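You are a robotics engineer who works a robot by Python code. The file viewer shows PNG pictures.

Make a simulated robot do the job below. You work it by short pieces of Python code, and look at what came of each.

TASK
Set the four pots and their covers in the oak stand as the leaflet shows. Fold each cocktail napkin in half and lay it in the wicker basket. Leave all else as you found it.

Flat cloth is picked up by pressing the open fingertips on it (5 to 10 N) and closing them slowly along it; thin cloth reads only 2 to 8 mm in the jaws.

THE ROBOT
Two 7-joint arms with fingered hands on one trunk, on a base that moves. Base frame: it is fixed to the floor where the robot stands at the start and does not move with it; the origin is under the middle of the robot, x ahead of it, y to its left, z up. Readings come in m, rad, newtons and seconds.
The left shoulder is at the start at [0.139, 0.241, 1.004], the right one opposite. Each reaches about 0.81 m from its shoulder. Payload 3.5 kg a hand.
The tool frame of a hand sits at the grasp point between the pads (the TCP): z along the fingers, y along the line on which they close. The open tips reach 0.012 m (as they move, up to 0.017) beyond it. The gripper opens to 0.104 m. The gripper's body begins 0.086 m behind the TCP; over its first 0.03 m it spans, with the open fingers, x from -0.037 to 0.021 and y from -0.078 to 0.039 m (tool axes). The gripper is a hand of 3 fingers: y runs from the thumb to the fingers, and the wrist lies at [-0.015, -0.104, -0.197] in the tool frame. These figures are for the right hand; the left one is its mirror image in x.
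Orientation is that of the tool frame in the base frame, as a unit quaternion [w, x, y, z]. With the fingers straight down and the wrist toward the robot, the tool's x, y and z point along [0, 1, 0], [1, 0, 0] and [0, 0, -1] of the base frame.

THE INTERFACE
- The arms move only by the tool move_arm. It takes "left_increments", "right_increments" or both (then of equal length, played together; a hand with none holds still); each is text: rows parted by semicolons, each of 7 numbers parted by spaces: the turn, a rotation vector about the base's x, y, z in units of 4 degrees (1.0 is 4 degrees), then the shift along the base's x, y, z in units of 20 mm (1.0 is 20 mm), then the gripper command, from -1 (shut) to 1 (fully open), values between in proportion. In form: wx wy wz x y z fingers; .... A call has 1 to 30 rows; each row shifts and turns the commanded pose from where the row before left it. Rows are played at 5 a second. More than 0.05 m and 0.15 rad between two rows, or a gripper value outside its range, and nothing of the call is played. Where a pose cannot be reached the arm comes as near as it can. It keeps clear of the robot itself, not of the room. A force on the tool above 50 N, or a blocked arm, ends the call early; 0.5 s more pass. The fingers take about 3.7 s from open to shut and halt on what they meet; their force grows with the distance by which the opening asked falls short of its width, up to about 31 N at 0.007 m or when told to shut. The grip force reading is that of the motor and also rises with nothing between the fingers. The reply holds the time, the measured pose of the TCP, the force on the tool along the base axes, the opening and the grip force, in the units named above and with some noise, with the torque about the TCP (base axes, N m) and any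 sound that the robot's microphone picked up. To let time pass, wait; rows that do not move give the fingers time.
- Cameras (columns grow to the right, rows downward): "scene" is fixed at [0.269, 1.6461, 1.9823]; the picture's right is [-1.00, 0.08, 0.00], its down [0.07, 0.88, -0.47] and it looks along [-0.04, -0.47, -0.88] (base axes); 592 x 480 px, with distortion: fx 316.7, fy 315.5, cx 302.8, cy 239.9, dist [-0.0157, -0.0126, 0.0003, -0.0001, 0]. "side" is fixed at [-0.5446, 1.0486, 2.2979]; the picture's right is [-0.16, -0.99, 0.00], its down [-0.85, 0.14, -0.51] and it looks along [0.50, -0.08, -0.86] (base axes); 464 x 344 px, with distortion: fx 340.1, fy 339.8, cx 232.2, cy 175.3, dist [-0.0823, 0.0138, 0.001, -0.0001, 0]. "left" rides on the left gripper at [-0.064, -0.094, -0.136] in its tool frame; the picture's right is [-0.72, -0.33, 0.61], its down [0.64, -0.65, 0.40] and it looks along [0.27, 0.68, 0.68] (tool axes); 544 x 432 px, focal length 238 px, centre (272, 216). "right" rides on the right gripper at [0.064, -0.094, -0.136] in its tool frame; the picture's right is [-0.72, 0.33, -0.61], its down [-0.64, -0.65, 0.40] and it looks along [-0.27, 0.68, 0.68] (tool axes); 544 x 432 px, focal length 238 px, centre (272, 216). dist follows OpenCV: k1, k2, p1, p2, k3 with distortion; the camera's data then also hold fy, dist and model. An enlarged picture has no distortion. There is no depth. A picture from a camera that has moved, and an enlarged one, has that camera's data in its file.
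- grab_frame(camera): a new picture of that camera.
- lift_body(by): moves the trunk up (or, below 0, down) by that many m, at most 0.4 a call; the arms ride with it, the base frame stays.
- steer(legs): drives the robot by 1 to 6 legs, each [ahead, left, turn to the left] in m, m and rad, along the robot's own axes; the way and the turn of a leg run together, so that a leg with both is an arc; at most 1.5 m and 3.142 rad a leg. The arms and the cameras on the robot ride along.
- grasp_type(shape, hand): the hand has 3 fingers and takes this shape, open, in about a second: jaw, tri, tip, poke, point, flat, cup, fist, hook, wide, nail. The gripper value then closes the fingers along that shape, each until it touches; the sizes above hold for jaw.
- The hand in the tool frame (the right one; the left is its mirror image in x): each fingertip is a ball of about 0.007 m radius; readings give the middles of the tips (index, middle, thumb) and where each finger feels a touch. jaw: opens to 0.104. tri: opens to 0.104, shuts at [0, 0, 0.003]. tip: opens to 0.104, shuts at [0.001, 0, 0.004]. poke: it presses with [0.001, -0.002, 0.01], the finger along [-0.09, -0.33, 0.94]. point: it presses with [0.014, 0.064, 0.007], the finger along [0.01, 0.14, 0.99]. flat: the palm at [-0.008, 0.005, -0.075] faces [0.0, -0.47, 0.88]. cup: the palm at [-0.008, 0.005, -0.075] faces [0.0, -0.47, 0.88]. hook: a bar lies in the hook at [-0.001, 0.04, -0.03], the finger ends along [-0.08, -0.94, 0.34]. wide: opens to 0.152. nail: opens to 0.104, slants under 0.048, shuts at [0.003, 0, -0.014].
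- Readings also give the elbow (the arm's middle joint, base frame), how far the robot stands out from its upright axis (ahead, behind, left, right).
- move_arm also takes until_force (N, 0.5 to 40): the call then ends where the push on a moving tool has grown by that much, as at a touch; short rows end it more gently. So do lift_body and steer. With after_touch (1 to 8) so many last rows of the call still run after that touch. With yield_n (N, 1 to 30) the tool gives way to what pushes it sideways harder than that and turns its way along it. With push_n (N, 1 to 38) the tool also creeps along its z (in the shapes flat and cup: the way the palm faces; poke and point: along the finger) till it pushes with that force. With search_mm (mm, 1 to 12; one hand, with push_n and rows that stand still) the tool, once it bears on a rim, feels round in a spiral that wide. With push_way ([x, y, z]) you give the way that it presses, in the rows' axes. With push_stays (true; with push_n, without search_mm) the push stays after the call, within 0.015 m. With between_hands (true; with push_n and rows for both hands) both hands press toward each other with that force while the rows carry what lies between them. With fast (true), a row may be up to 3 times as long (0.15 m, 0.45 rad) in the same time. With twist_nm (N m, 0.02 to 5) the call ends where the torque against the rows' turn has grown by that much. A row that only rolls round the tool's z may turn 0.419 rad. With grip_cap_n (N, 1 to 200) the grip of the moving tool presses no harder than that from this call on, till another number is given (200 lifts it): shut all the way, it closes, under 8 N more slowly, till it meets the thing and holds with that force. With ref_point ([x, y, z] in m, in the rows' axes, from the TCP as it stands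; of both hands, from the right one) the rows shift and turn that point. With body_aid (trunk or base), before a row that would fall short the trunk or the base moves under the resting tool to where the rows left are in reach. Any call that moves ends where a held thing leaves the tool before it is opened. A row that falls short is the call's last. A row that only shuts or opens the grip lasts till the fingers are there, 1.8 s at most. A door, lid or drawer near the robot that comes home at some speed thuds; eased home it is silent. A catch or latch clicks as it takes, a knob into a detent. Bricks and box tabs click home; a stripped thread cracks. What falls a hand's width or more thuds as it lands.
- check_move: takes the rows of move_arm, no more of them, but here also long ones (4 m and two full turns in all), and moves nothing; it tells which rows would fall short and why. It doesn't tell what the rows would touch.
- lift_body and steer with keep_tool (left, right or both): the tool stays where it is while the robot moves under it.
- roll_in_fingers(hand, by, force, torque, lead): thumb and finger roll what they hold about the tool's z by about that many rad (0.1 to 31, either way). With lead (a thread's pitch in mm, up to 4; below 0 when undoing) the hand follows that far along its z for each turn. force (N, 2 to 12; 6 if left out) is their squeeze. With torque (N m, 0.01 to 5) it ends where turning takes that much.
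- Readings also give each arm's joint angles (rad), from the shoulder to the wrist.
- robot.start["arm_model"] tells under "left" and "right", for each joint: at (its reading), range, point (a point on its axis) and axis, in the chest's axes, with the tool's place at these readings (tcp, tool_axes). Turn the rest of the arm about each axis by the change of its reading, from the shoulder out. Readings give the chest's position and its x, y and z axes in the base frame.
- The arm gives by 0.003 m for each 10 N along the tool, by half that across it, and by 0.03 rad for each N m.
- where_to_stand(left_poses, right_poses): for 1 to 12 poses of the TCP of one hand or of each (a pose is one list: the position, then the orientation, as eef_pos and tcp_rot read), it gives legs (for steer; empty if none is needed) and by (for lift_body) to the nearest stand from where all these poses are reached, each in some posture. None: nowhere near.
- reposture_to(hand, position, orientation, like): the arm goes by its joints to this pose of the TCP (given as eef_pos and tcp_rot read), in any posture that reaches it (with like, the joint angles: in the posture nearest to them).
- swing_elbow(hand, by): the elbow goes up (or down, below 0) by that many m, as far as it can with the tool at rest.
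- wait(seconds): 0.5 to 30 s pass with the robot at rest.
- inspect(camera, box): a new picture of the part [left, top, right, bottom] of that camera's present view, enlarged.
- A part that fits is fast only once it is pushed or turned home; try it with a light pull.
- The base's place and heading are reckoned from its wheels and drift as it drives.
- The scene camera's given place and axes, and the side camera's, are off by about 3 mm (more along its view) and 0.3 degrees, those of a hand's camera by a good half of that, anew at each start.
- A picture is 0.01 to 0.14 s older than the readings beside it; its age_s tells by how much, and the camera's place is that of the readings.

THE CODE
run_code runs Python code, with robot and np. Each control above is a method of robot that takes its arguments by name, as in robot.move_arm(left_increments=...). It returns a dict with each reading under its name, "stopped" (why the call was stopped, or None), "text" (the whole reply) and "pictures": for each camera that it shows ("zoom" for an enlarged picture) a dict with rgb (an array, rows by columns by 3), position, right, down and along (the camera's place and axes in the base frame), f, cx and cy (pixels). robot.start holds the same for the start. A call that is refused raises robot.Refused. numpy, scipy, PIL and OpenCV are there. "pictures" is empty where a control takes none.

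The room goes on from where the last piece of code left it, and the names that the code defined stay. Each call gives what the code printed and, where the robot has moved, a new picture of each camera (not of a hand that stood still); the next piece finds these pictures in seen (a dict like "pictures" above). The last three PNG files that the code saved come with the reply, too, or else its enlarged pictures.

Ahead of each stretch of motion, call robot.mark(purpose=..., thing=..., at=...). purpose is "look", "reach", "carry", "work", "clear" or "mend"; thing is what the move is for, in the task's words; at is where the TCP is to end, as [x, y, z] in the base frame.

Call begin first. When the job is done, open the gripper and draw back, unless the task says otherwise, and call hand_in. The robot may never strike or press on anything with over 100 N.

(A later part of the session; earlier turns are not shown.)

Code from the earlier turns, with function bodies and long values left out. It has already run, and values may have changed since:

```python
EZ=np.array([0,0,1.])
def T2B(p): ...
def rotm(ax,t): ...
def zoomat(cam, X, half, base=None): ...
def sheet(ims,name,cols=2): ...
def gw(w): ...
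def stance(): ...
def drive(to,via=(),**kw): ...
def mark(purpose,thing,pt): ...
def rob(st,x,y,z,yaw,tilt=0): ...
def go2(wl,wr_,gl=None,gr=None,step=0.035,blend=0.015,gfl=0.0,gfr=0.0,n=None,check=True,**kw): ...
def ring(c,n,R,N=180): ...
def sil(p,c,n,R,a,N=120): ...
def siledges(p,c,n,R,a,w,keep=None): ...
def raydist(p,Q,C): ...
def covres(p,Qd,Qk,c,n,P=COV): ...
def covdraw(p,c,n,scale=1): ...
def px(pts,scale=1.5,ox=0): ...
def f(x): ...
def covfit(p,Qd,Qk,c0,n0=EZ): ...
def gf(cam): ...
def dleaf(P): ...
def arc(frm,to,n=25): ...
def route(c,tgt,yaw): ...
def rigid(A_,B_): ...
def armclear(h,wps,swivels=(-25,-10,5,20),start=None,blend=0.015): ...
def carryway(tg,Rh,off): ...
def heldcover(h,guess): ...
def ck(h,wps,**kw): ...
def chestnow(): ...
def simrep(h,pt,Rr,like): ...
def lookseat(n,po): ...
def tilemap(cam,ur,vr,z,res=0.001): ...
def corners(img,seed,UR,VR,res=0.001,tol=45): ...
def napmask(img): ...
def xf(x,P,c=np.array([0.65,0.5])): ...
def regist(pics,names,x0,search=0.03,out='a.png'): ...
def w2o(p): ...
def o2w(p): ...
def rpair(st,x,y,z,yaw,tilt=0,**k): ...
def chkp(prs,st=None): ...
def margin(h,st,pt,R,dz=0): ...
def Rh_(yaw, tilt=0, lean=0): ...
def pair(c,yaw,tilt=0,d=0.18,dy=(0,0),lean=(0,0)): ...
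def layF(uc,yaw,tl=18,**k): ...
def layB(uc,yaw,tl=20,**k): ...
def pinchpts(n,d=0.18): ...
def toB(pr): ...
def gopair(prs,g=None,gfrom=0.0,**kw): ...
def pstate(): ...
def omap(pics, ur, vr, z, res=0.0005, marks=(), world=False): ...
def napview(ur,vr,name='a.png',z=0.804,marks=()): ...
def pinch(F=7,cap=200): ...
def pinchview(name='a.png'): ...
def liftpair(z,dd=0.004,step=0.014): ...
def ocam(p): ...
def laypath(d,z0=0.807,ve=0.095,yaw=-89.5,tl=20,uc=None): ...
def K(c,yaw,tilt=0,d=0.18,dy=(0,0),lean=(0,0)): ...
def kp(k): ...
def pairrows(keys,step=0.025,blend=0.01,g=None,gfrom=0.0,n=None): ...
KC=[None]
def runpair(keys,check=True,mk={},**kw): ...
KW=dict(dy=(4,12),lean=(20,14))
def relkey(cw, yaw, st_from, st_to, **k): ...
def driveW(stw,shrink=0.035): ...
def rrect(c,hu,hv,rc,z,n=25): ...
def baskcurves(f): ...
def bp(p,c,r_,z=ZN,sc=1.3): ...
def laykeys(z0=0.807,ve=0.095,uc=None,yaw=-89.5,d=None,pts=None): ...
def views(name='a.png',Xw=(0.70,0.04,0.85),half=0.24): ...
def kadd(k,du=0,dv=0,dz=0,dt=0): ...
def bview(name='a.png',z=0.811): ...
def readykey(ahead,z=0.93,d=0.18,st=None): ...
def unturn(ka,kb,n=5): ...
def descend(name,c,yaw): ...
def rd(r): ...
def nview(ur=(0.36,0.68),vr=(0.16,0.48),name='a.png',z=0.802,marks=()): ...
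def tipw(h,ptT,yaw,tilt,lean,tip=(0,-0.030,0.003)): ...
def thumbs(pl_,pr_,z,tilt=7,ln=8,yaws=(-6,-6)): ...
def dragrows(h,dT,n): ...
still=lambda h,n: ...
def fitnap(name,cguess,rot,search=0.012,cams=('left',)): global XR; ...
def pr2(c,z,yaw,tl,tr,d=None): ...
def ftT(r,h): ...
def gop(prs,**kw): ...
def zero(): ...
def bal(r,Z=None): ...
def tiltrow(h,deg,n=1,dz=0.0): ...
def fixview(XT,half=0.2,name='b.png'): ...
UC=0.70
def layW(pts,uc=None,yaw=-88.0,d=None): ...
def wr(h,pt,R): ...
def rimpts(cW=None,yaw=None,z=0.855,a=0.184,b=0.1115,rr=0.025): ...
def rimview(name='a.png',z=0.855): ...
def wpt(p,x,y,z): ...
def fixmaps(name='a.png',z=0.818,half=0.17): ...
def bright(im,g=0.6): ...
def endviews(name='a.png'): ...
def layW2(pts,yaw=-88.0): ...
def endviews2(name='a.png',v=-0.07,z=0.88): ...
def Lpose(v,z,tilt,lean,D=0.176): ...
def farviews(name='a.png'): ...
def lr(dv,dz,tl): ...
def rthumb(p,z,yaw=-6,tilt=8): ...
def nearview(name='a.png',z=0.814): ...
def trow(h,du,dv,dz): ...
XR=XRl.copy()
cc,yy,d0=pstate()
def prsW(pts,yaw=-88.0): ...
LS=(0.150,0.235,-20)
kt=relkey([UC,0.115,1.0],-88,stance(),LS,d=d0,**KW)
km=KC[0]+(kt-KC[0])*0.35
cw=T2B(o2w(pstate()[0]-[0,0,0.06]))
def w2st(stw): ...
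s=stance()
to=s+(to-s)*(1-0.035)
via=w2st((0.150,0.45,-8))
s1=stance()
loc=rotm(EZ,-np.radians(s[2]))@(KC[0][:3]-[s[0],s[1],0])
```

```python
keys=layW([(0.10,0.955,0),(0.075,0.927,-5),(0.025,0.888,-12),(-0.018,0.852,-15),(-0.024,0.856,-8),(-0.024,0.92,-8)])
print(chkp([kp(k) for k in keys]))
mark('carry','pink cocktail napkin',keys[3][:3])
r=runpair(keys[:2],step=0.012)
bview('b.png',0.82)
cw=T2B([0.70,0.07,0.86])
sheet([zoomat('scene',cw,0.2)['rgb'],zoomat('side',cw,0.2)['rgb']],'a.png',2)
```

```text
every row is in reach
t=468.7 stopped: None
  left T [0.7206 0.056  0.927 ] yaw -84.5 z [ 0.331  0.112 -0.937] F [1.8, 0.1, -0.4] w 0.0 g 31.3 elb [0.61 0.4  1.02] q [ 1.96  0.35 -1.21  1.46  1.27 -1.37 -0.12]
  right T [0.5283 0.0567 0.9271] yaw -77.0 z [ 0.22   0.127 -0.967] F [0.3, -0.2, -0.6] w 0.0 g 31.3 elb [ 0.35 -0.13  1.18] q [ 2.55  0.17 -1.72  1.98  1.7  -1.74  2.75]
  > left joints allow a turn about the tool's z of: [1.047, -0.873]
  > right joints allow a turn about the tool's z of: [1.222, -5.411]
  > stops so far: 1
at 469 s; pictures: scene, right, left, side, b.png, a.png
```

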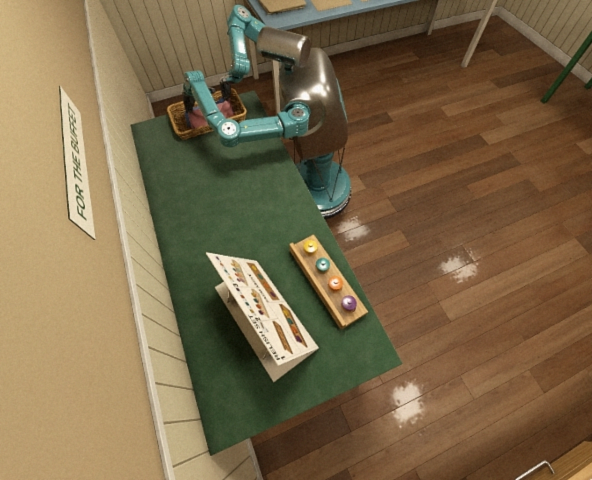

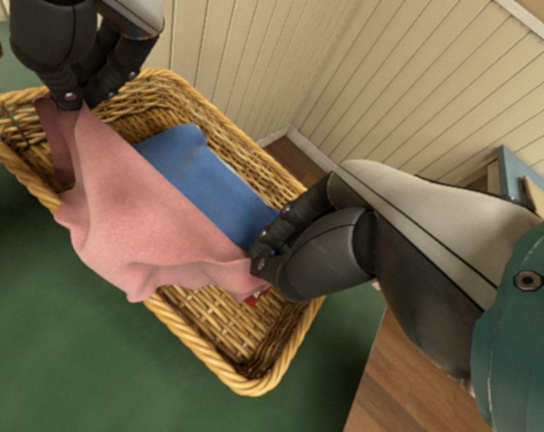

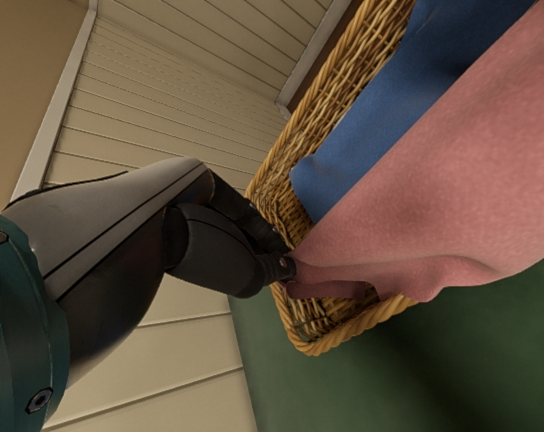

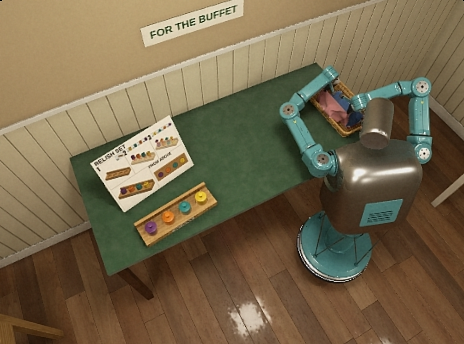

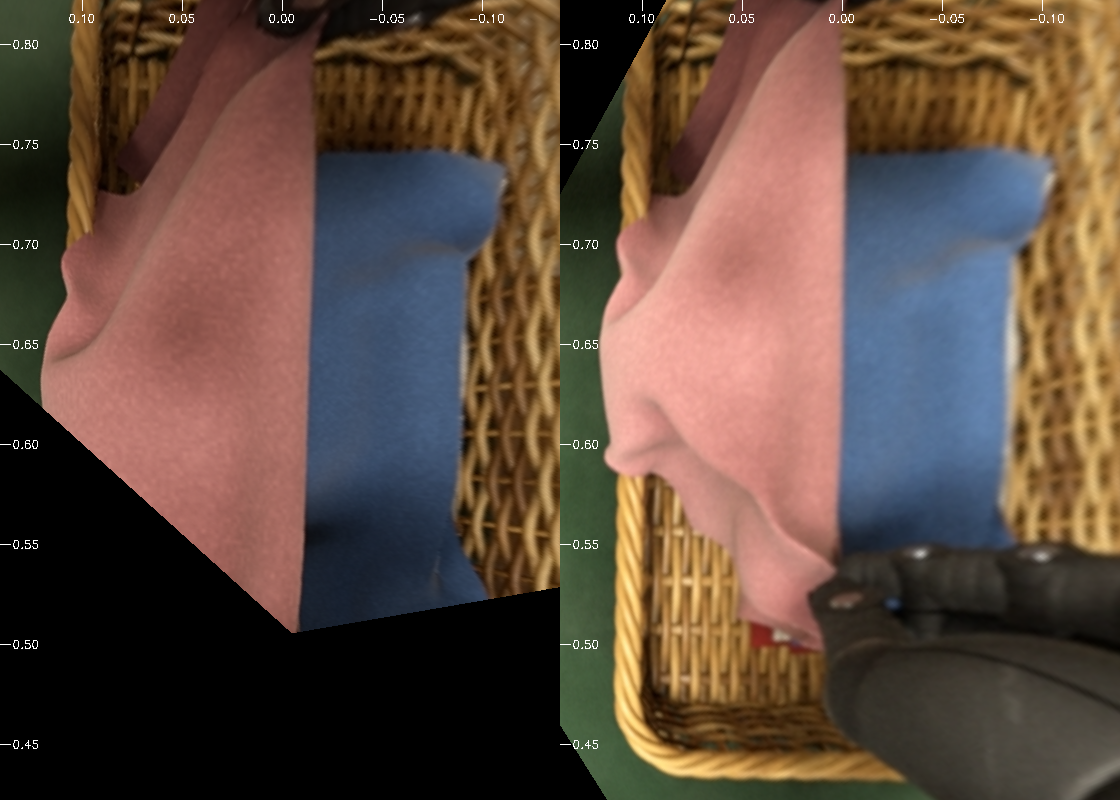

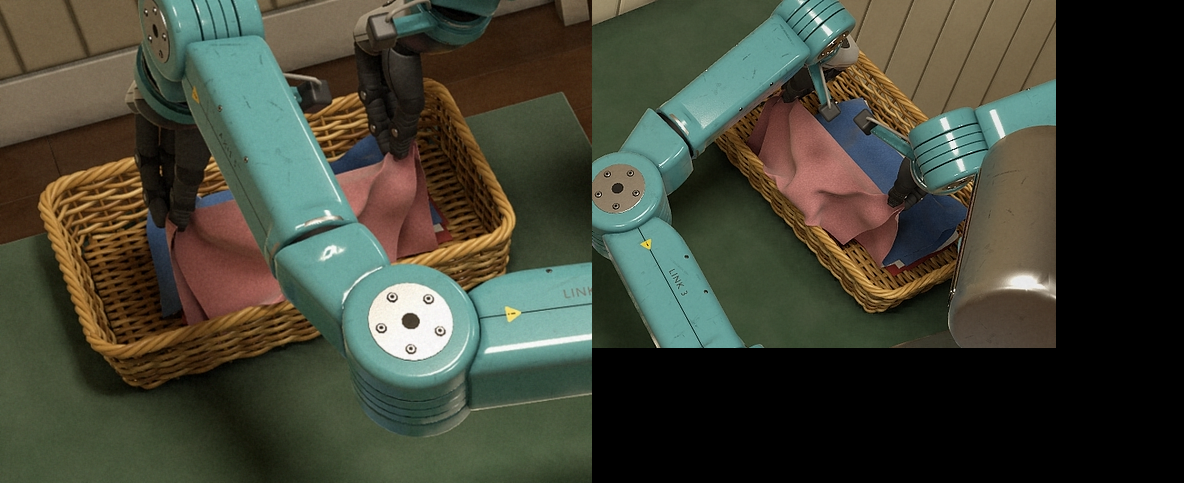

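```python
def ow(p): return T2B(w2o(p))
a=zoomat('right',ow([0.64,0.10,0.86]),0.09,gf('right'))['rgb']
b_=zoomat('left',ow([0.78,0.10,0.86]),0.09,gf('left'))['rgb']
c_=zoomat('side',T2B([0.64,0.09,0.86]),0.09)['rgb']
d_=zoomat('scene',T2B([0.62,0.09,0.86]),0.08)['rgb']
sheet([a,b_,c_,d_],'a.png',2)
```

```text
at 469 s; pictures: a.png
```

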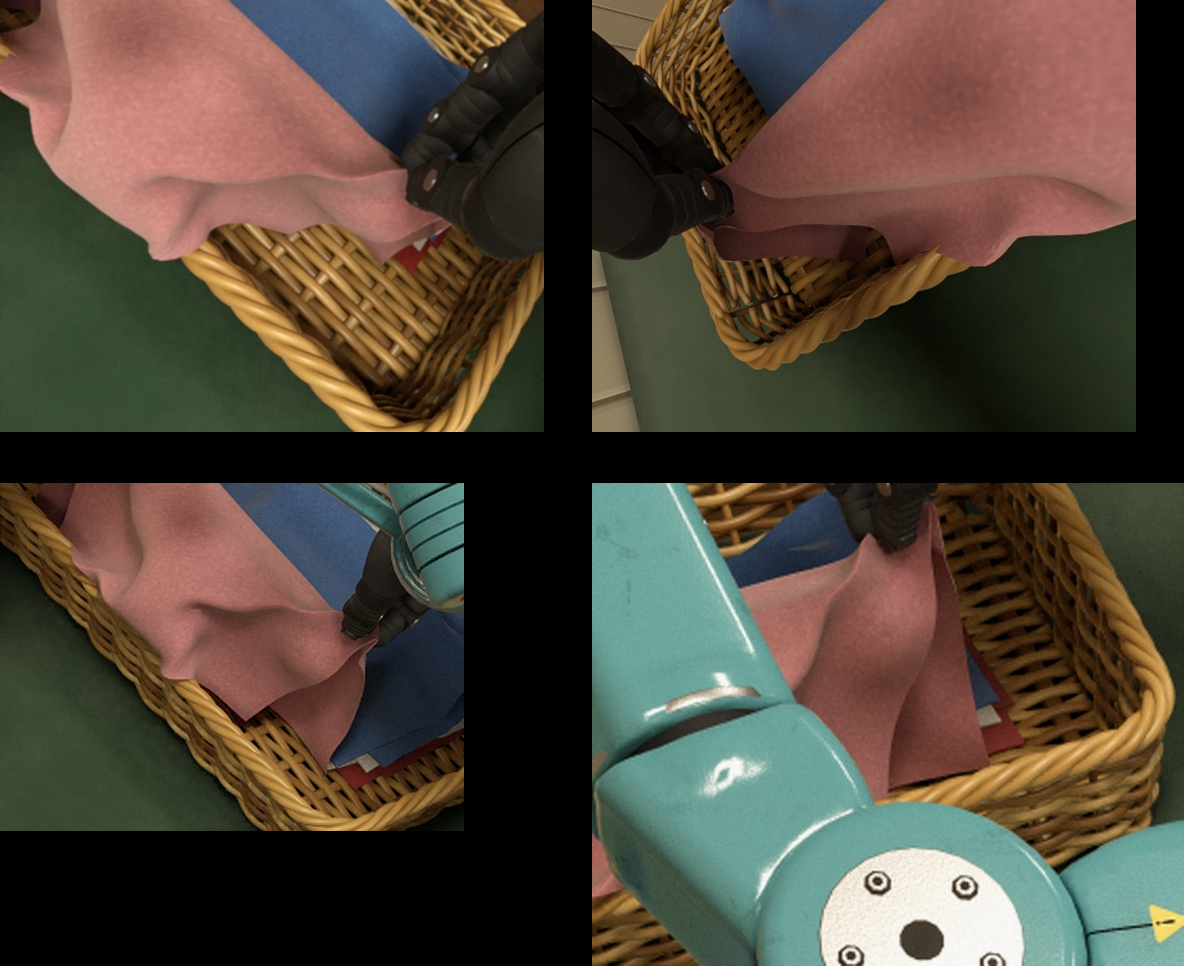

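```python
r=runpair(keys[2:3],step=0.012)
bview('b.png',0.82)
cw=T2B([0.70,0.05,0.84])
sheet([zoomat('scene',cw,0.18)['rgb'],zoomat('side',cw,0.18)['rgb']],'a.png',2)
```

```text
t=471.8 stopped: None
  left T [0.7184 0.0072 0.8882] yaw -81.8 z [ 0.321  0.225 -0.92 ] F [1.4, -1.0, -0.7] w 0.0 g 30.5 elb [0.6  0.33 1.02] q [ 1.96  0.13 -1.3   1.21  1.2  -1.38 -0.12]
  right T [0.527  0.0074 0.8885] yaw -75.1 z [ 0.19   0.258 -0.947] F [0.5, -0.1, -1.2] w 0.0 g 31.2 elb [ 0.33 -0.19  1.14] q [ 2.46  0.41 -1.78  2.11  1.59 -1.6   2.66]
  > left joints allow a turn about the tool's z of: [0.698, -0.698]
  > right joints allow a turn about the tool's z of: [1.396, -1.745]
  > stops so far: 1
at 472 s; pictures: scene, right, left, side, b.png, a.png
```

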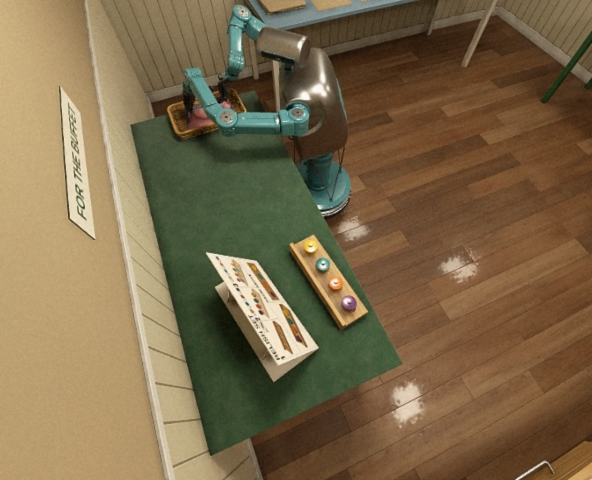

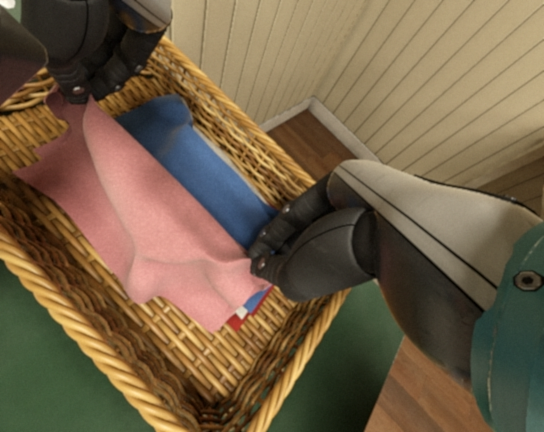

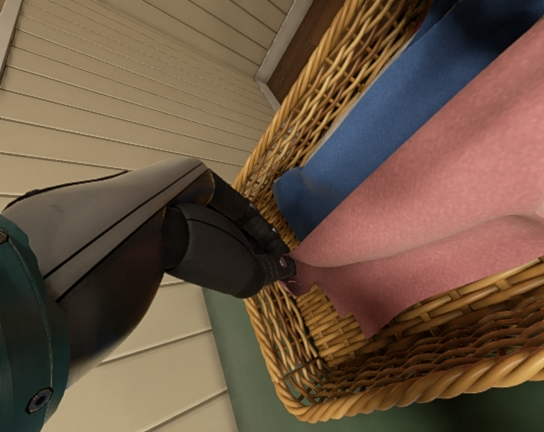

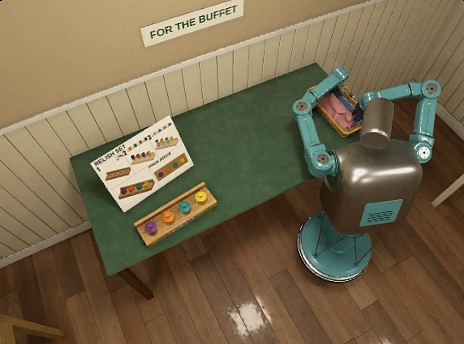

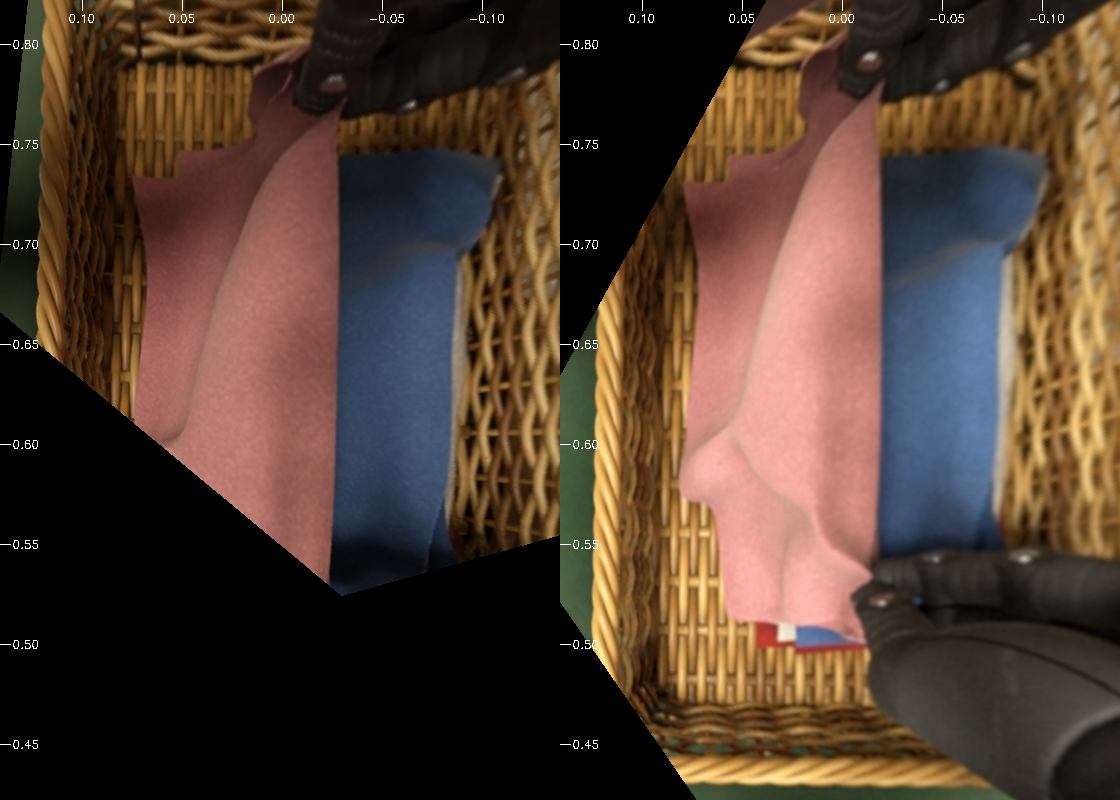

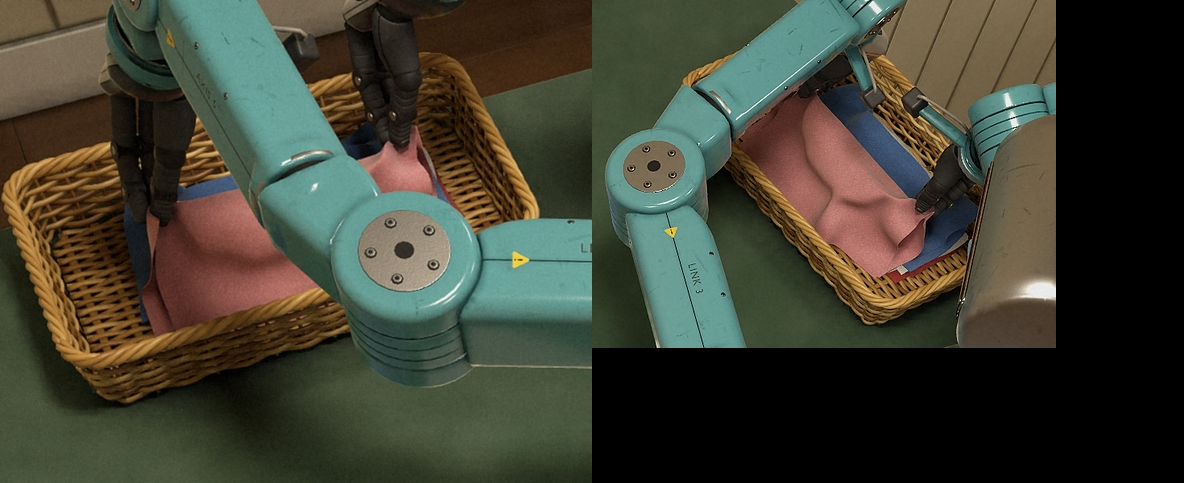

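```python
r=runpair(keys[3:4],step=0.012,mk={'until_force':4})
bview('b.png',0.82)
cw=T2B([0.70,0.03,0.83])
sheet([zoomat('scene',cw,0.18)['rgb'],zoomat('side',cw,0.18)['rgb']],'a.png',2)
```

```text
t=474.7 stopped: None
  left T [ 0.7174 -0.0366  0.8523] yaw -81.4 z [ 0.314  0.28  -0.907] F [1.4, -1.2, -0.5] w 0.0 g 30.9 elb [0.57 0.27 1.03] q [ 1.99 -0.07 -1.46  0.91  1.29 -1.27 -0.18]
  right T [ 0.5242 -0.0363  0.8523] yaw -74.5 z [ 0.175  0.301 -0.937] F [0.5, 0.0, -1.1] w 0.0 g 31.0 elb [ 0.3  -0.23  1.11] q [ 2.38  0.58 -1.85  2.17  1.47 -1.52  2.58]
  > left joints allow a turn about the tool's z of: [0.349, -0.698]
  > right joints allow a turn about the tool's z of: [1.396, -1.571]
  > stops so far: 1
at 475 s; pictures: scene, right, left, side, b.png, a.png
```

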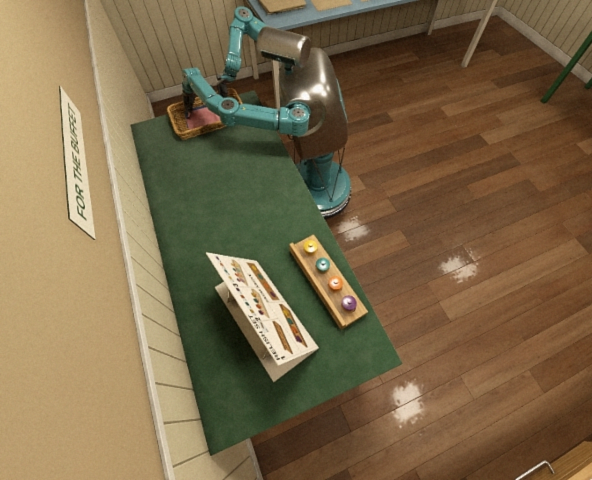

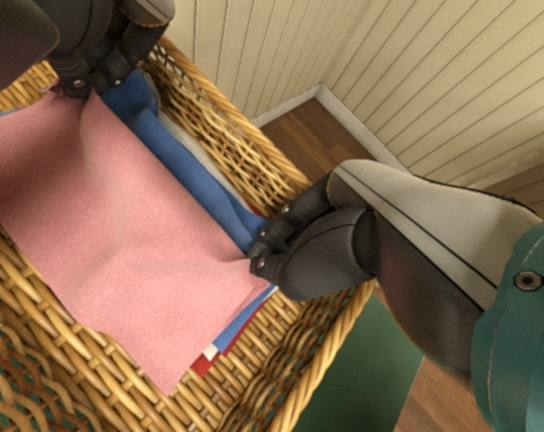

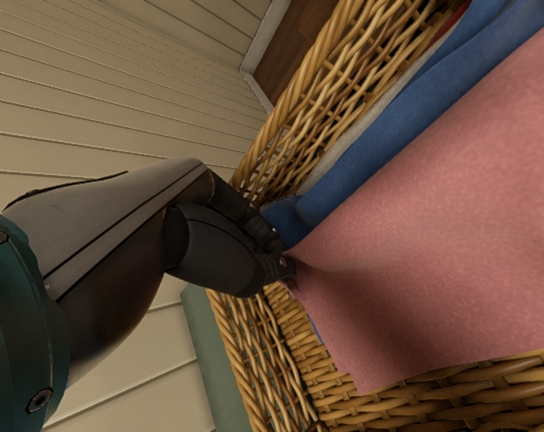

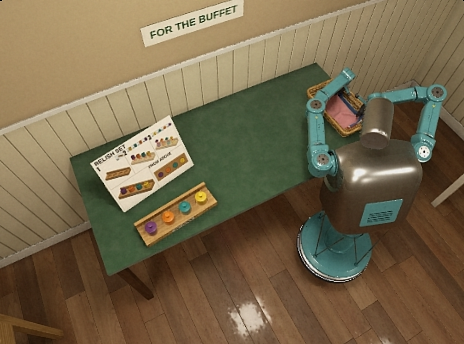

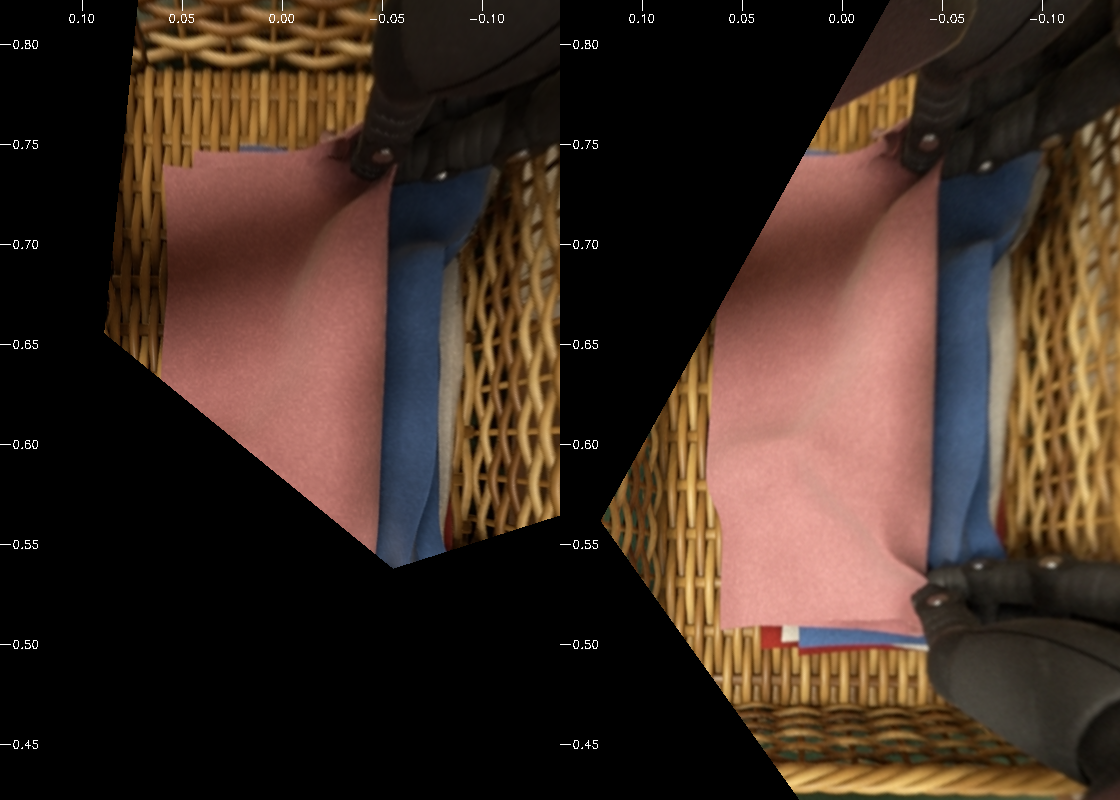

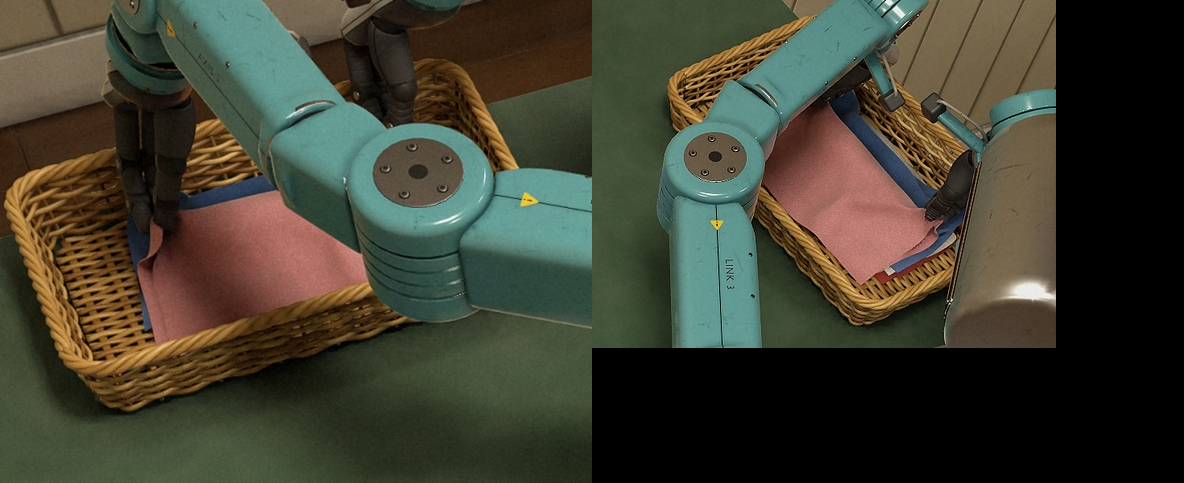

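```python
mark('clear','pink cocktail napkin',w2o([0.70,-0.02,0.95]))
k1=layW([(-0.023,0.855,-9)])[0]
print(chkp([kp(k1)]))
```

```text
every row is in reach
at 475 s; pictures: scene, side
```

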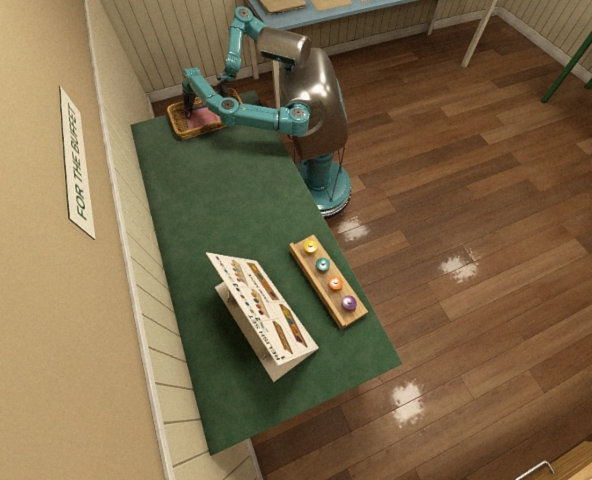

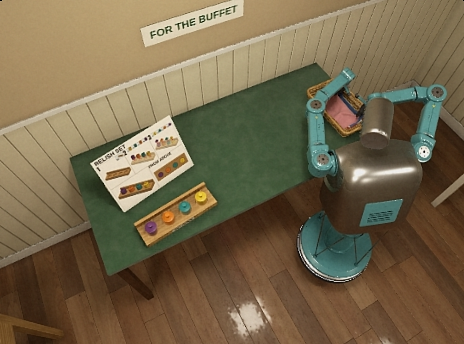

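```python
r=runpair([k1],g=gw(0.022),n=6)
bview('b.png',0.82); pinchview('a.png')
```

```text
t=476.3 stopped: None
  left T [ 0.717  -0.0419  0.8546] yaw -82.8 z [ 0.324  0.184 -0.928] F [1.8, -0.5, -0.4] w 0.0231 g 0.0 elb [0.58 0.29 1.02] q [ 1.97  0.   -1.43  1.02  1.26 -1.2  -0.14]
  right T [ 0.5247 -0.0413  0.8542] yaw -75.9 z [ 0.199  0.202 -0.959] F [-0.2, -0.1, -1.0] w 0.0218 g 0.1 elb [ 0.31 -0.22  1.12] q [ 2.41  0.52 -1.87  2.18  1.44 -1.59  2.65]
  > left joints allow a turn about the tool's z of: [0.524, -0.698]
  > right joints allow a turn about the tool's z of: [1.396, -1.745]
  > stops so far: 1
at 476 s; pictures: scene, right, left, side, b.png, a.png
```

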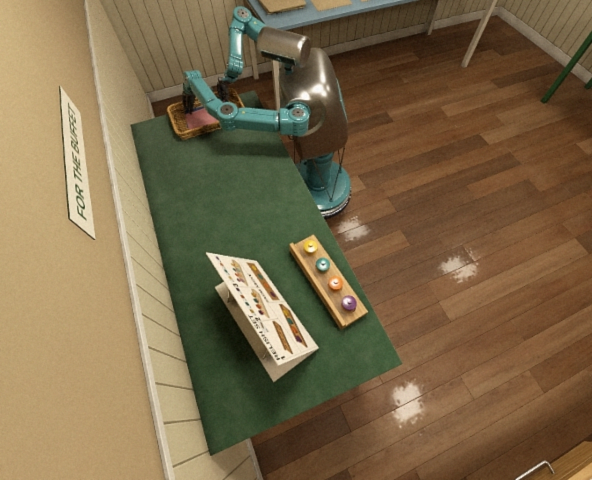

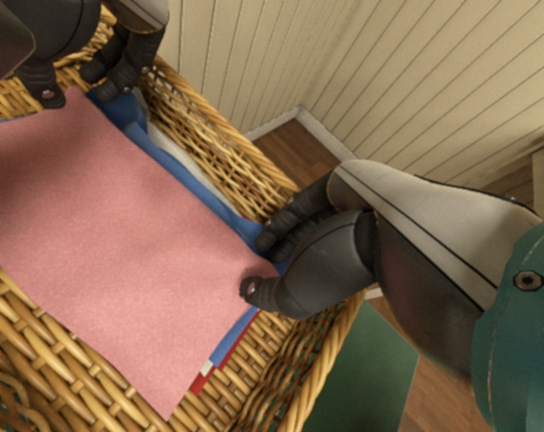

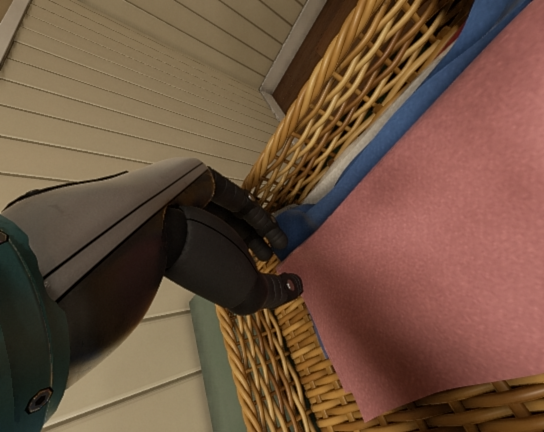

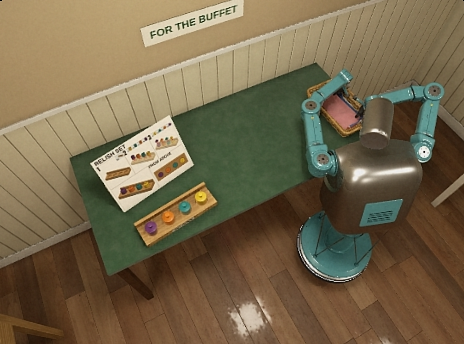

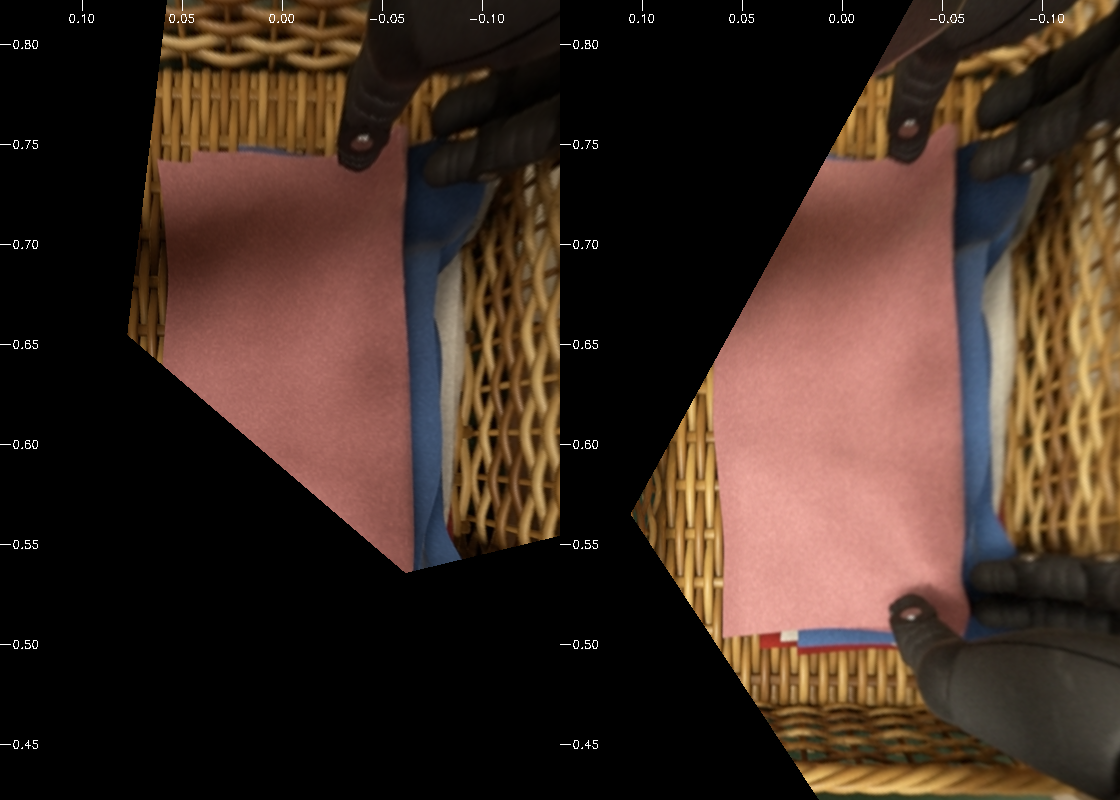

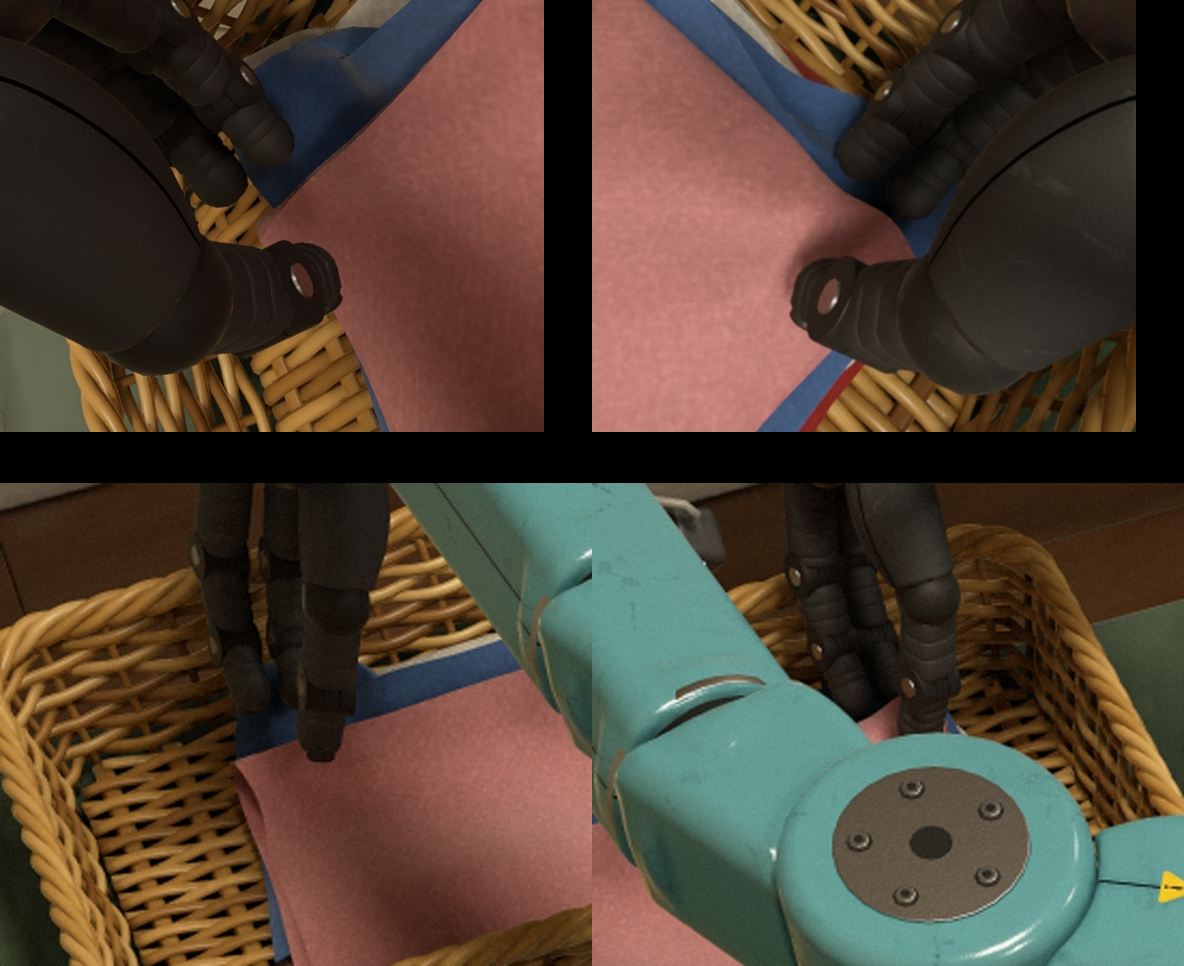

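```python
k2=layW([(-0.022,0.875,-8),(0.0,0.95,-4)])
r=runpair(k2,step=0.02)
bview('b.png',0.82)
```

```text
t=478.3 stopped: None
  left T [ 0.7181 -0.0185  0.9499] yaw -84.8 z [ 0.337  0.093 -0.937] F [1.6, -0.3, -0.9] w 0.0231 g 0.1 elb [0.59 0.32 1.06] q [ 2.08  0.11 -1.3   1.12  1.34 -1.29 -0.18]
  right T [ 0.5255 -0.0178  0.9506] yaw -77.4 z [ 0.224  0.12  -0.967] F [-0.7, -0.4, -1.2] w 0.0218 g 0.0 elb [ 0.31 -0.19  1.17] q [ 2.58  0.41 -1.74  2.05  1.65 -1.76  2.58]
  > left joints allow a turn about the tool's z of: [0.524, -0.698]
  > right joints allow a turn about the tool's z of: [1.396, -5.236]
  > stops so far: 1
at 478 s; pictures: scene, right, left, side, b.png
```

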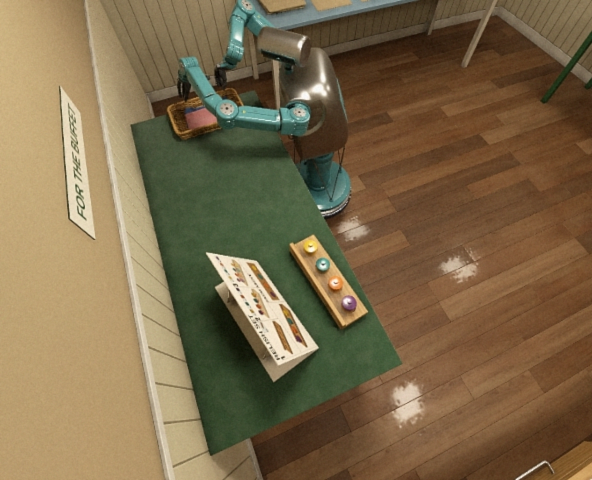

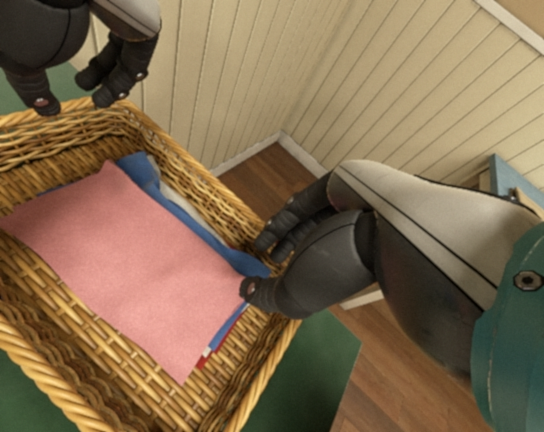

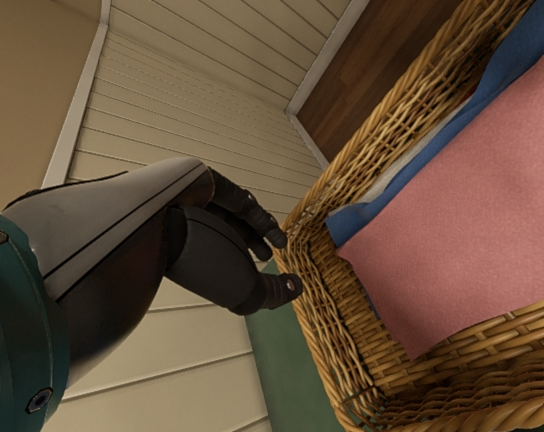

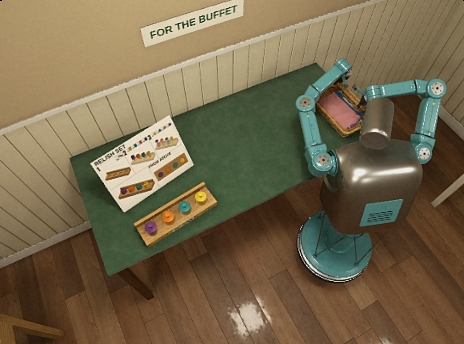

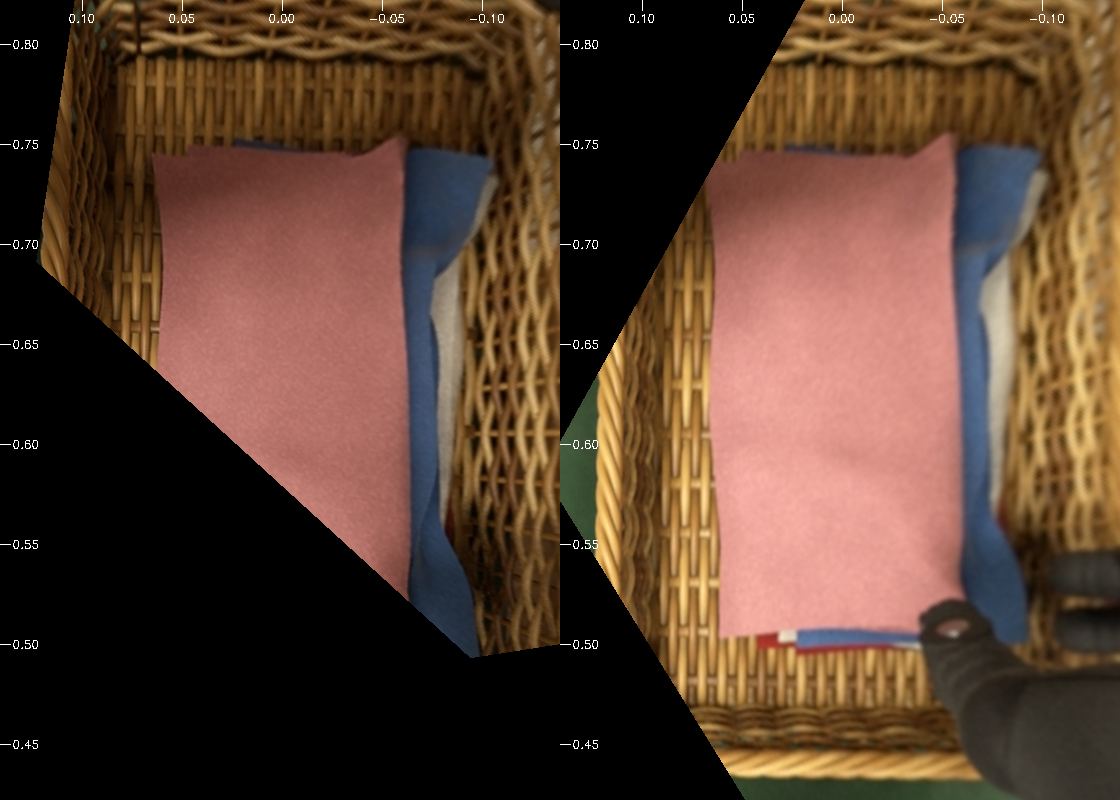

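```python
a=zoomat('right',T2B([0.51,0.03,0.818]),0.05,gf('right'))['rgb']
b_=zoomat('left',T2B([0.745,0.02,0.818]),0.06,gf('left'))['rgb']
c_=zoomat('side',T2B([0.59,0.03,0.82]),0.08)['rgb']
d_=zoomat('scene',T2B([0.80,0.0,0.825]),0.07)['rgb']
sheet([bright(i,0.75) for i in [a,b_,c_,d_]],'a.png',2)
```

```text
at 478 s; pictures: a.png
```

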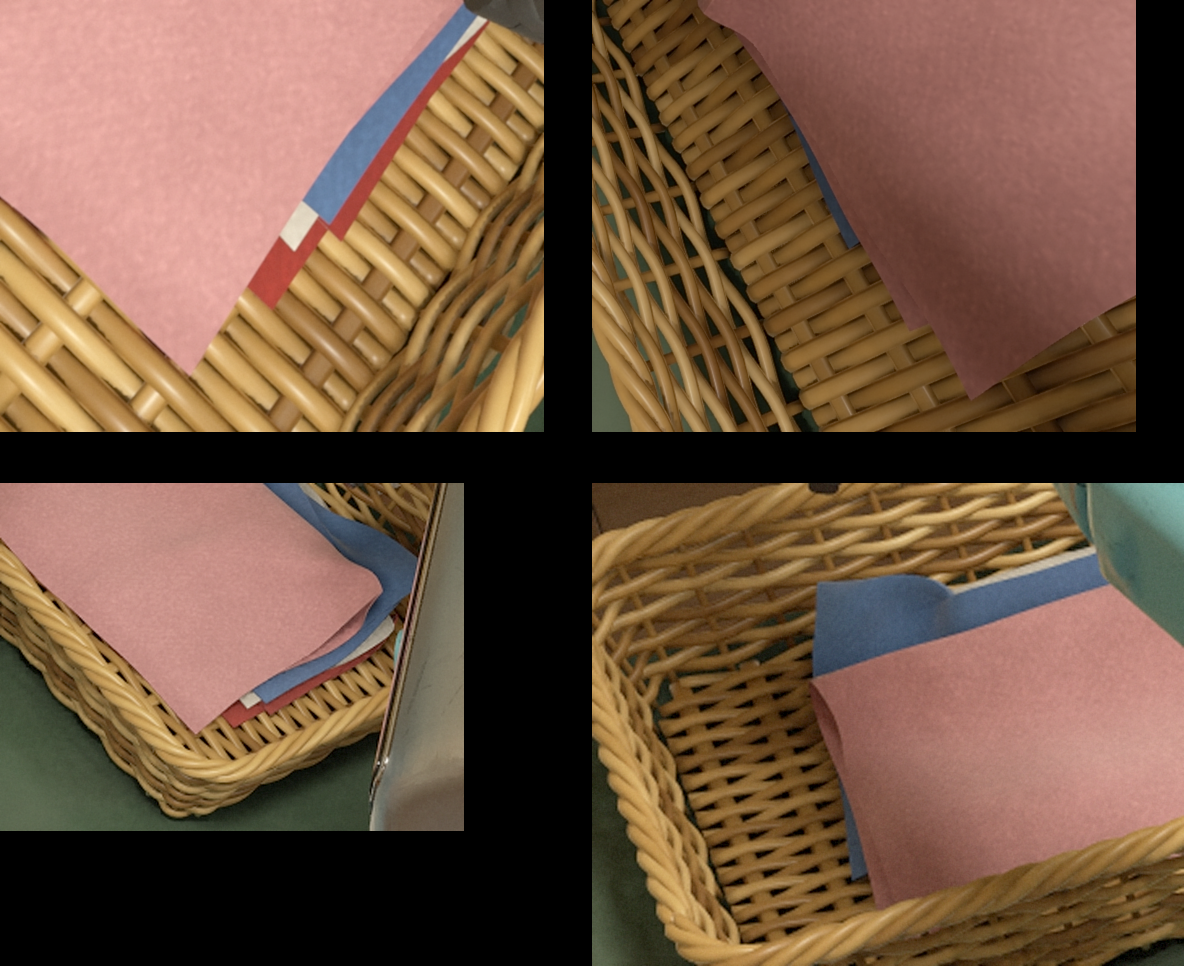

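```python
kb=readykey(0.47,z=1.04,d=0.28)
ka=KC[0].copy(); kmid=ka+(kb-ka)*0.4; kmid[2]=1.01
mark('clear','pink cocktail napkin',kb[:3])
r=runpair([kmid,kb],step=0.028,g=1.0,gfrom=0.05)
```

```text
t=481.8 stopped: None
  left T [0.5833 0.2156 1.0405] yaw -22.4 z [ 0.018 -0.005 -1.   ] F [0.3, 0.6, 0.3] w 0.0983 g 0.0 elb [0.57 0.52 1.14] q [ 2.49  0.72 -1.29  2.11  1.63 -1.8   1.39]
  right T [ 0.4772 -0.0435  1.0399] yaw -22.1 z [ 0.015 -0.004 -1.   ] F [-0.6, -0.4, -0.9] w 0.0955 g 0.0 elb [ 0.23 -0.25  1.16] q [ 2.66  0.74 -1.49  2.11  1.7  -1.65  1.38]
  > left joints allow a turn about the tool's z of: [2.967, -1.745]
  > right joints allow a turn about the tool's z of: [1.745, -2.967]
  > stops so far: 1
at 482 s; pictures: scene, right, left, side
```

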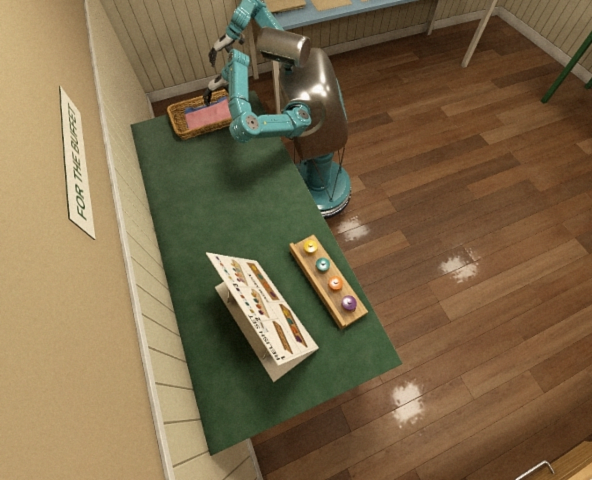

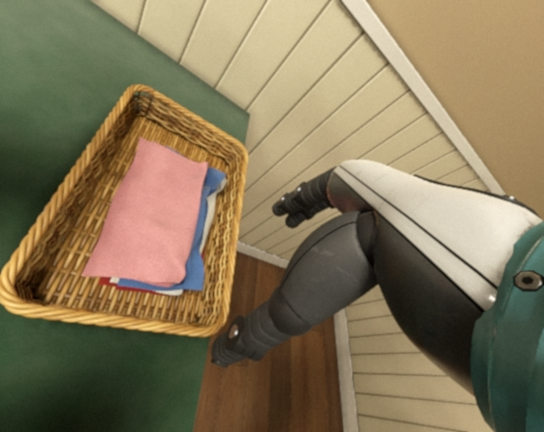

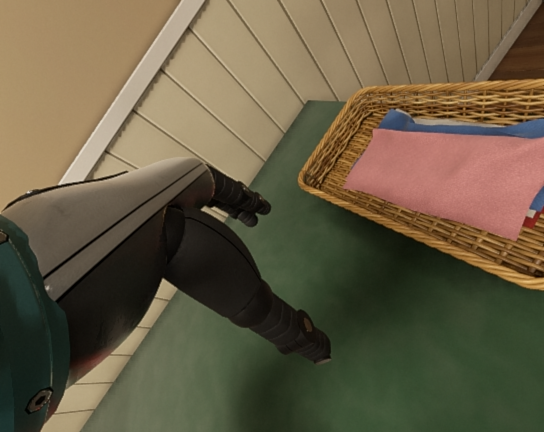

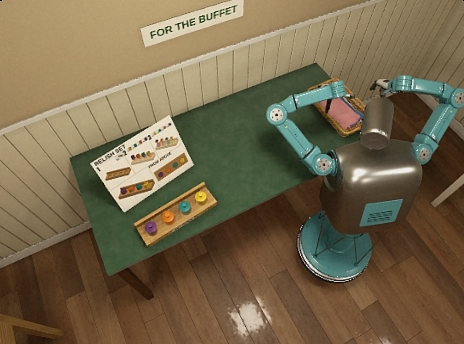

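```python
a=zoomat('side',T2B([0.52,1.10,0.85]),0.24)['rgb']
b_=zoomat('scene',T2B([0.52,1.10,0.85]),0.22)['rgb']
c_=zoomat('side',T2B([0.76,1.15,0.93]),0.27)['rgb']
d_=zoomat('right',T2B([0.56,-0.01,0.825]),0.10,gf('right'))['rgb']
sheet([a,b_,c_,bright(d_,0.8)],'a.png',2)
s0=robot.start['pictures']['scene']['rgb']; s1=gf('scene')['rgb']
t0=robot.start['pictures']['side']['rgb']; t1=gf('side')['rgb']
sheet([s0,s1,t0,t1],'b.png',2)
```

```text
at 485 s; pictures: a.png, b.png
```

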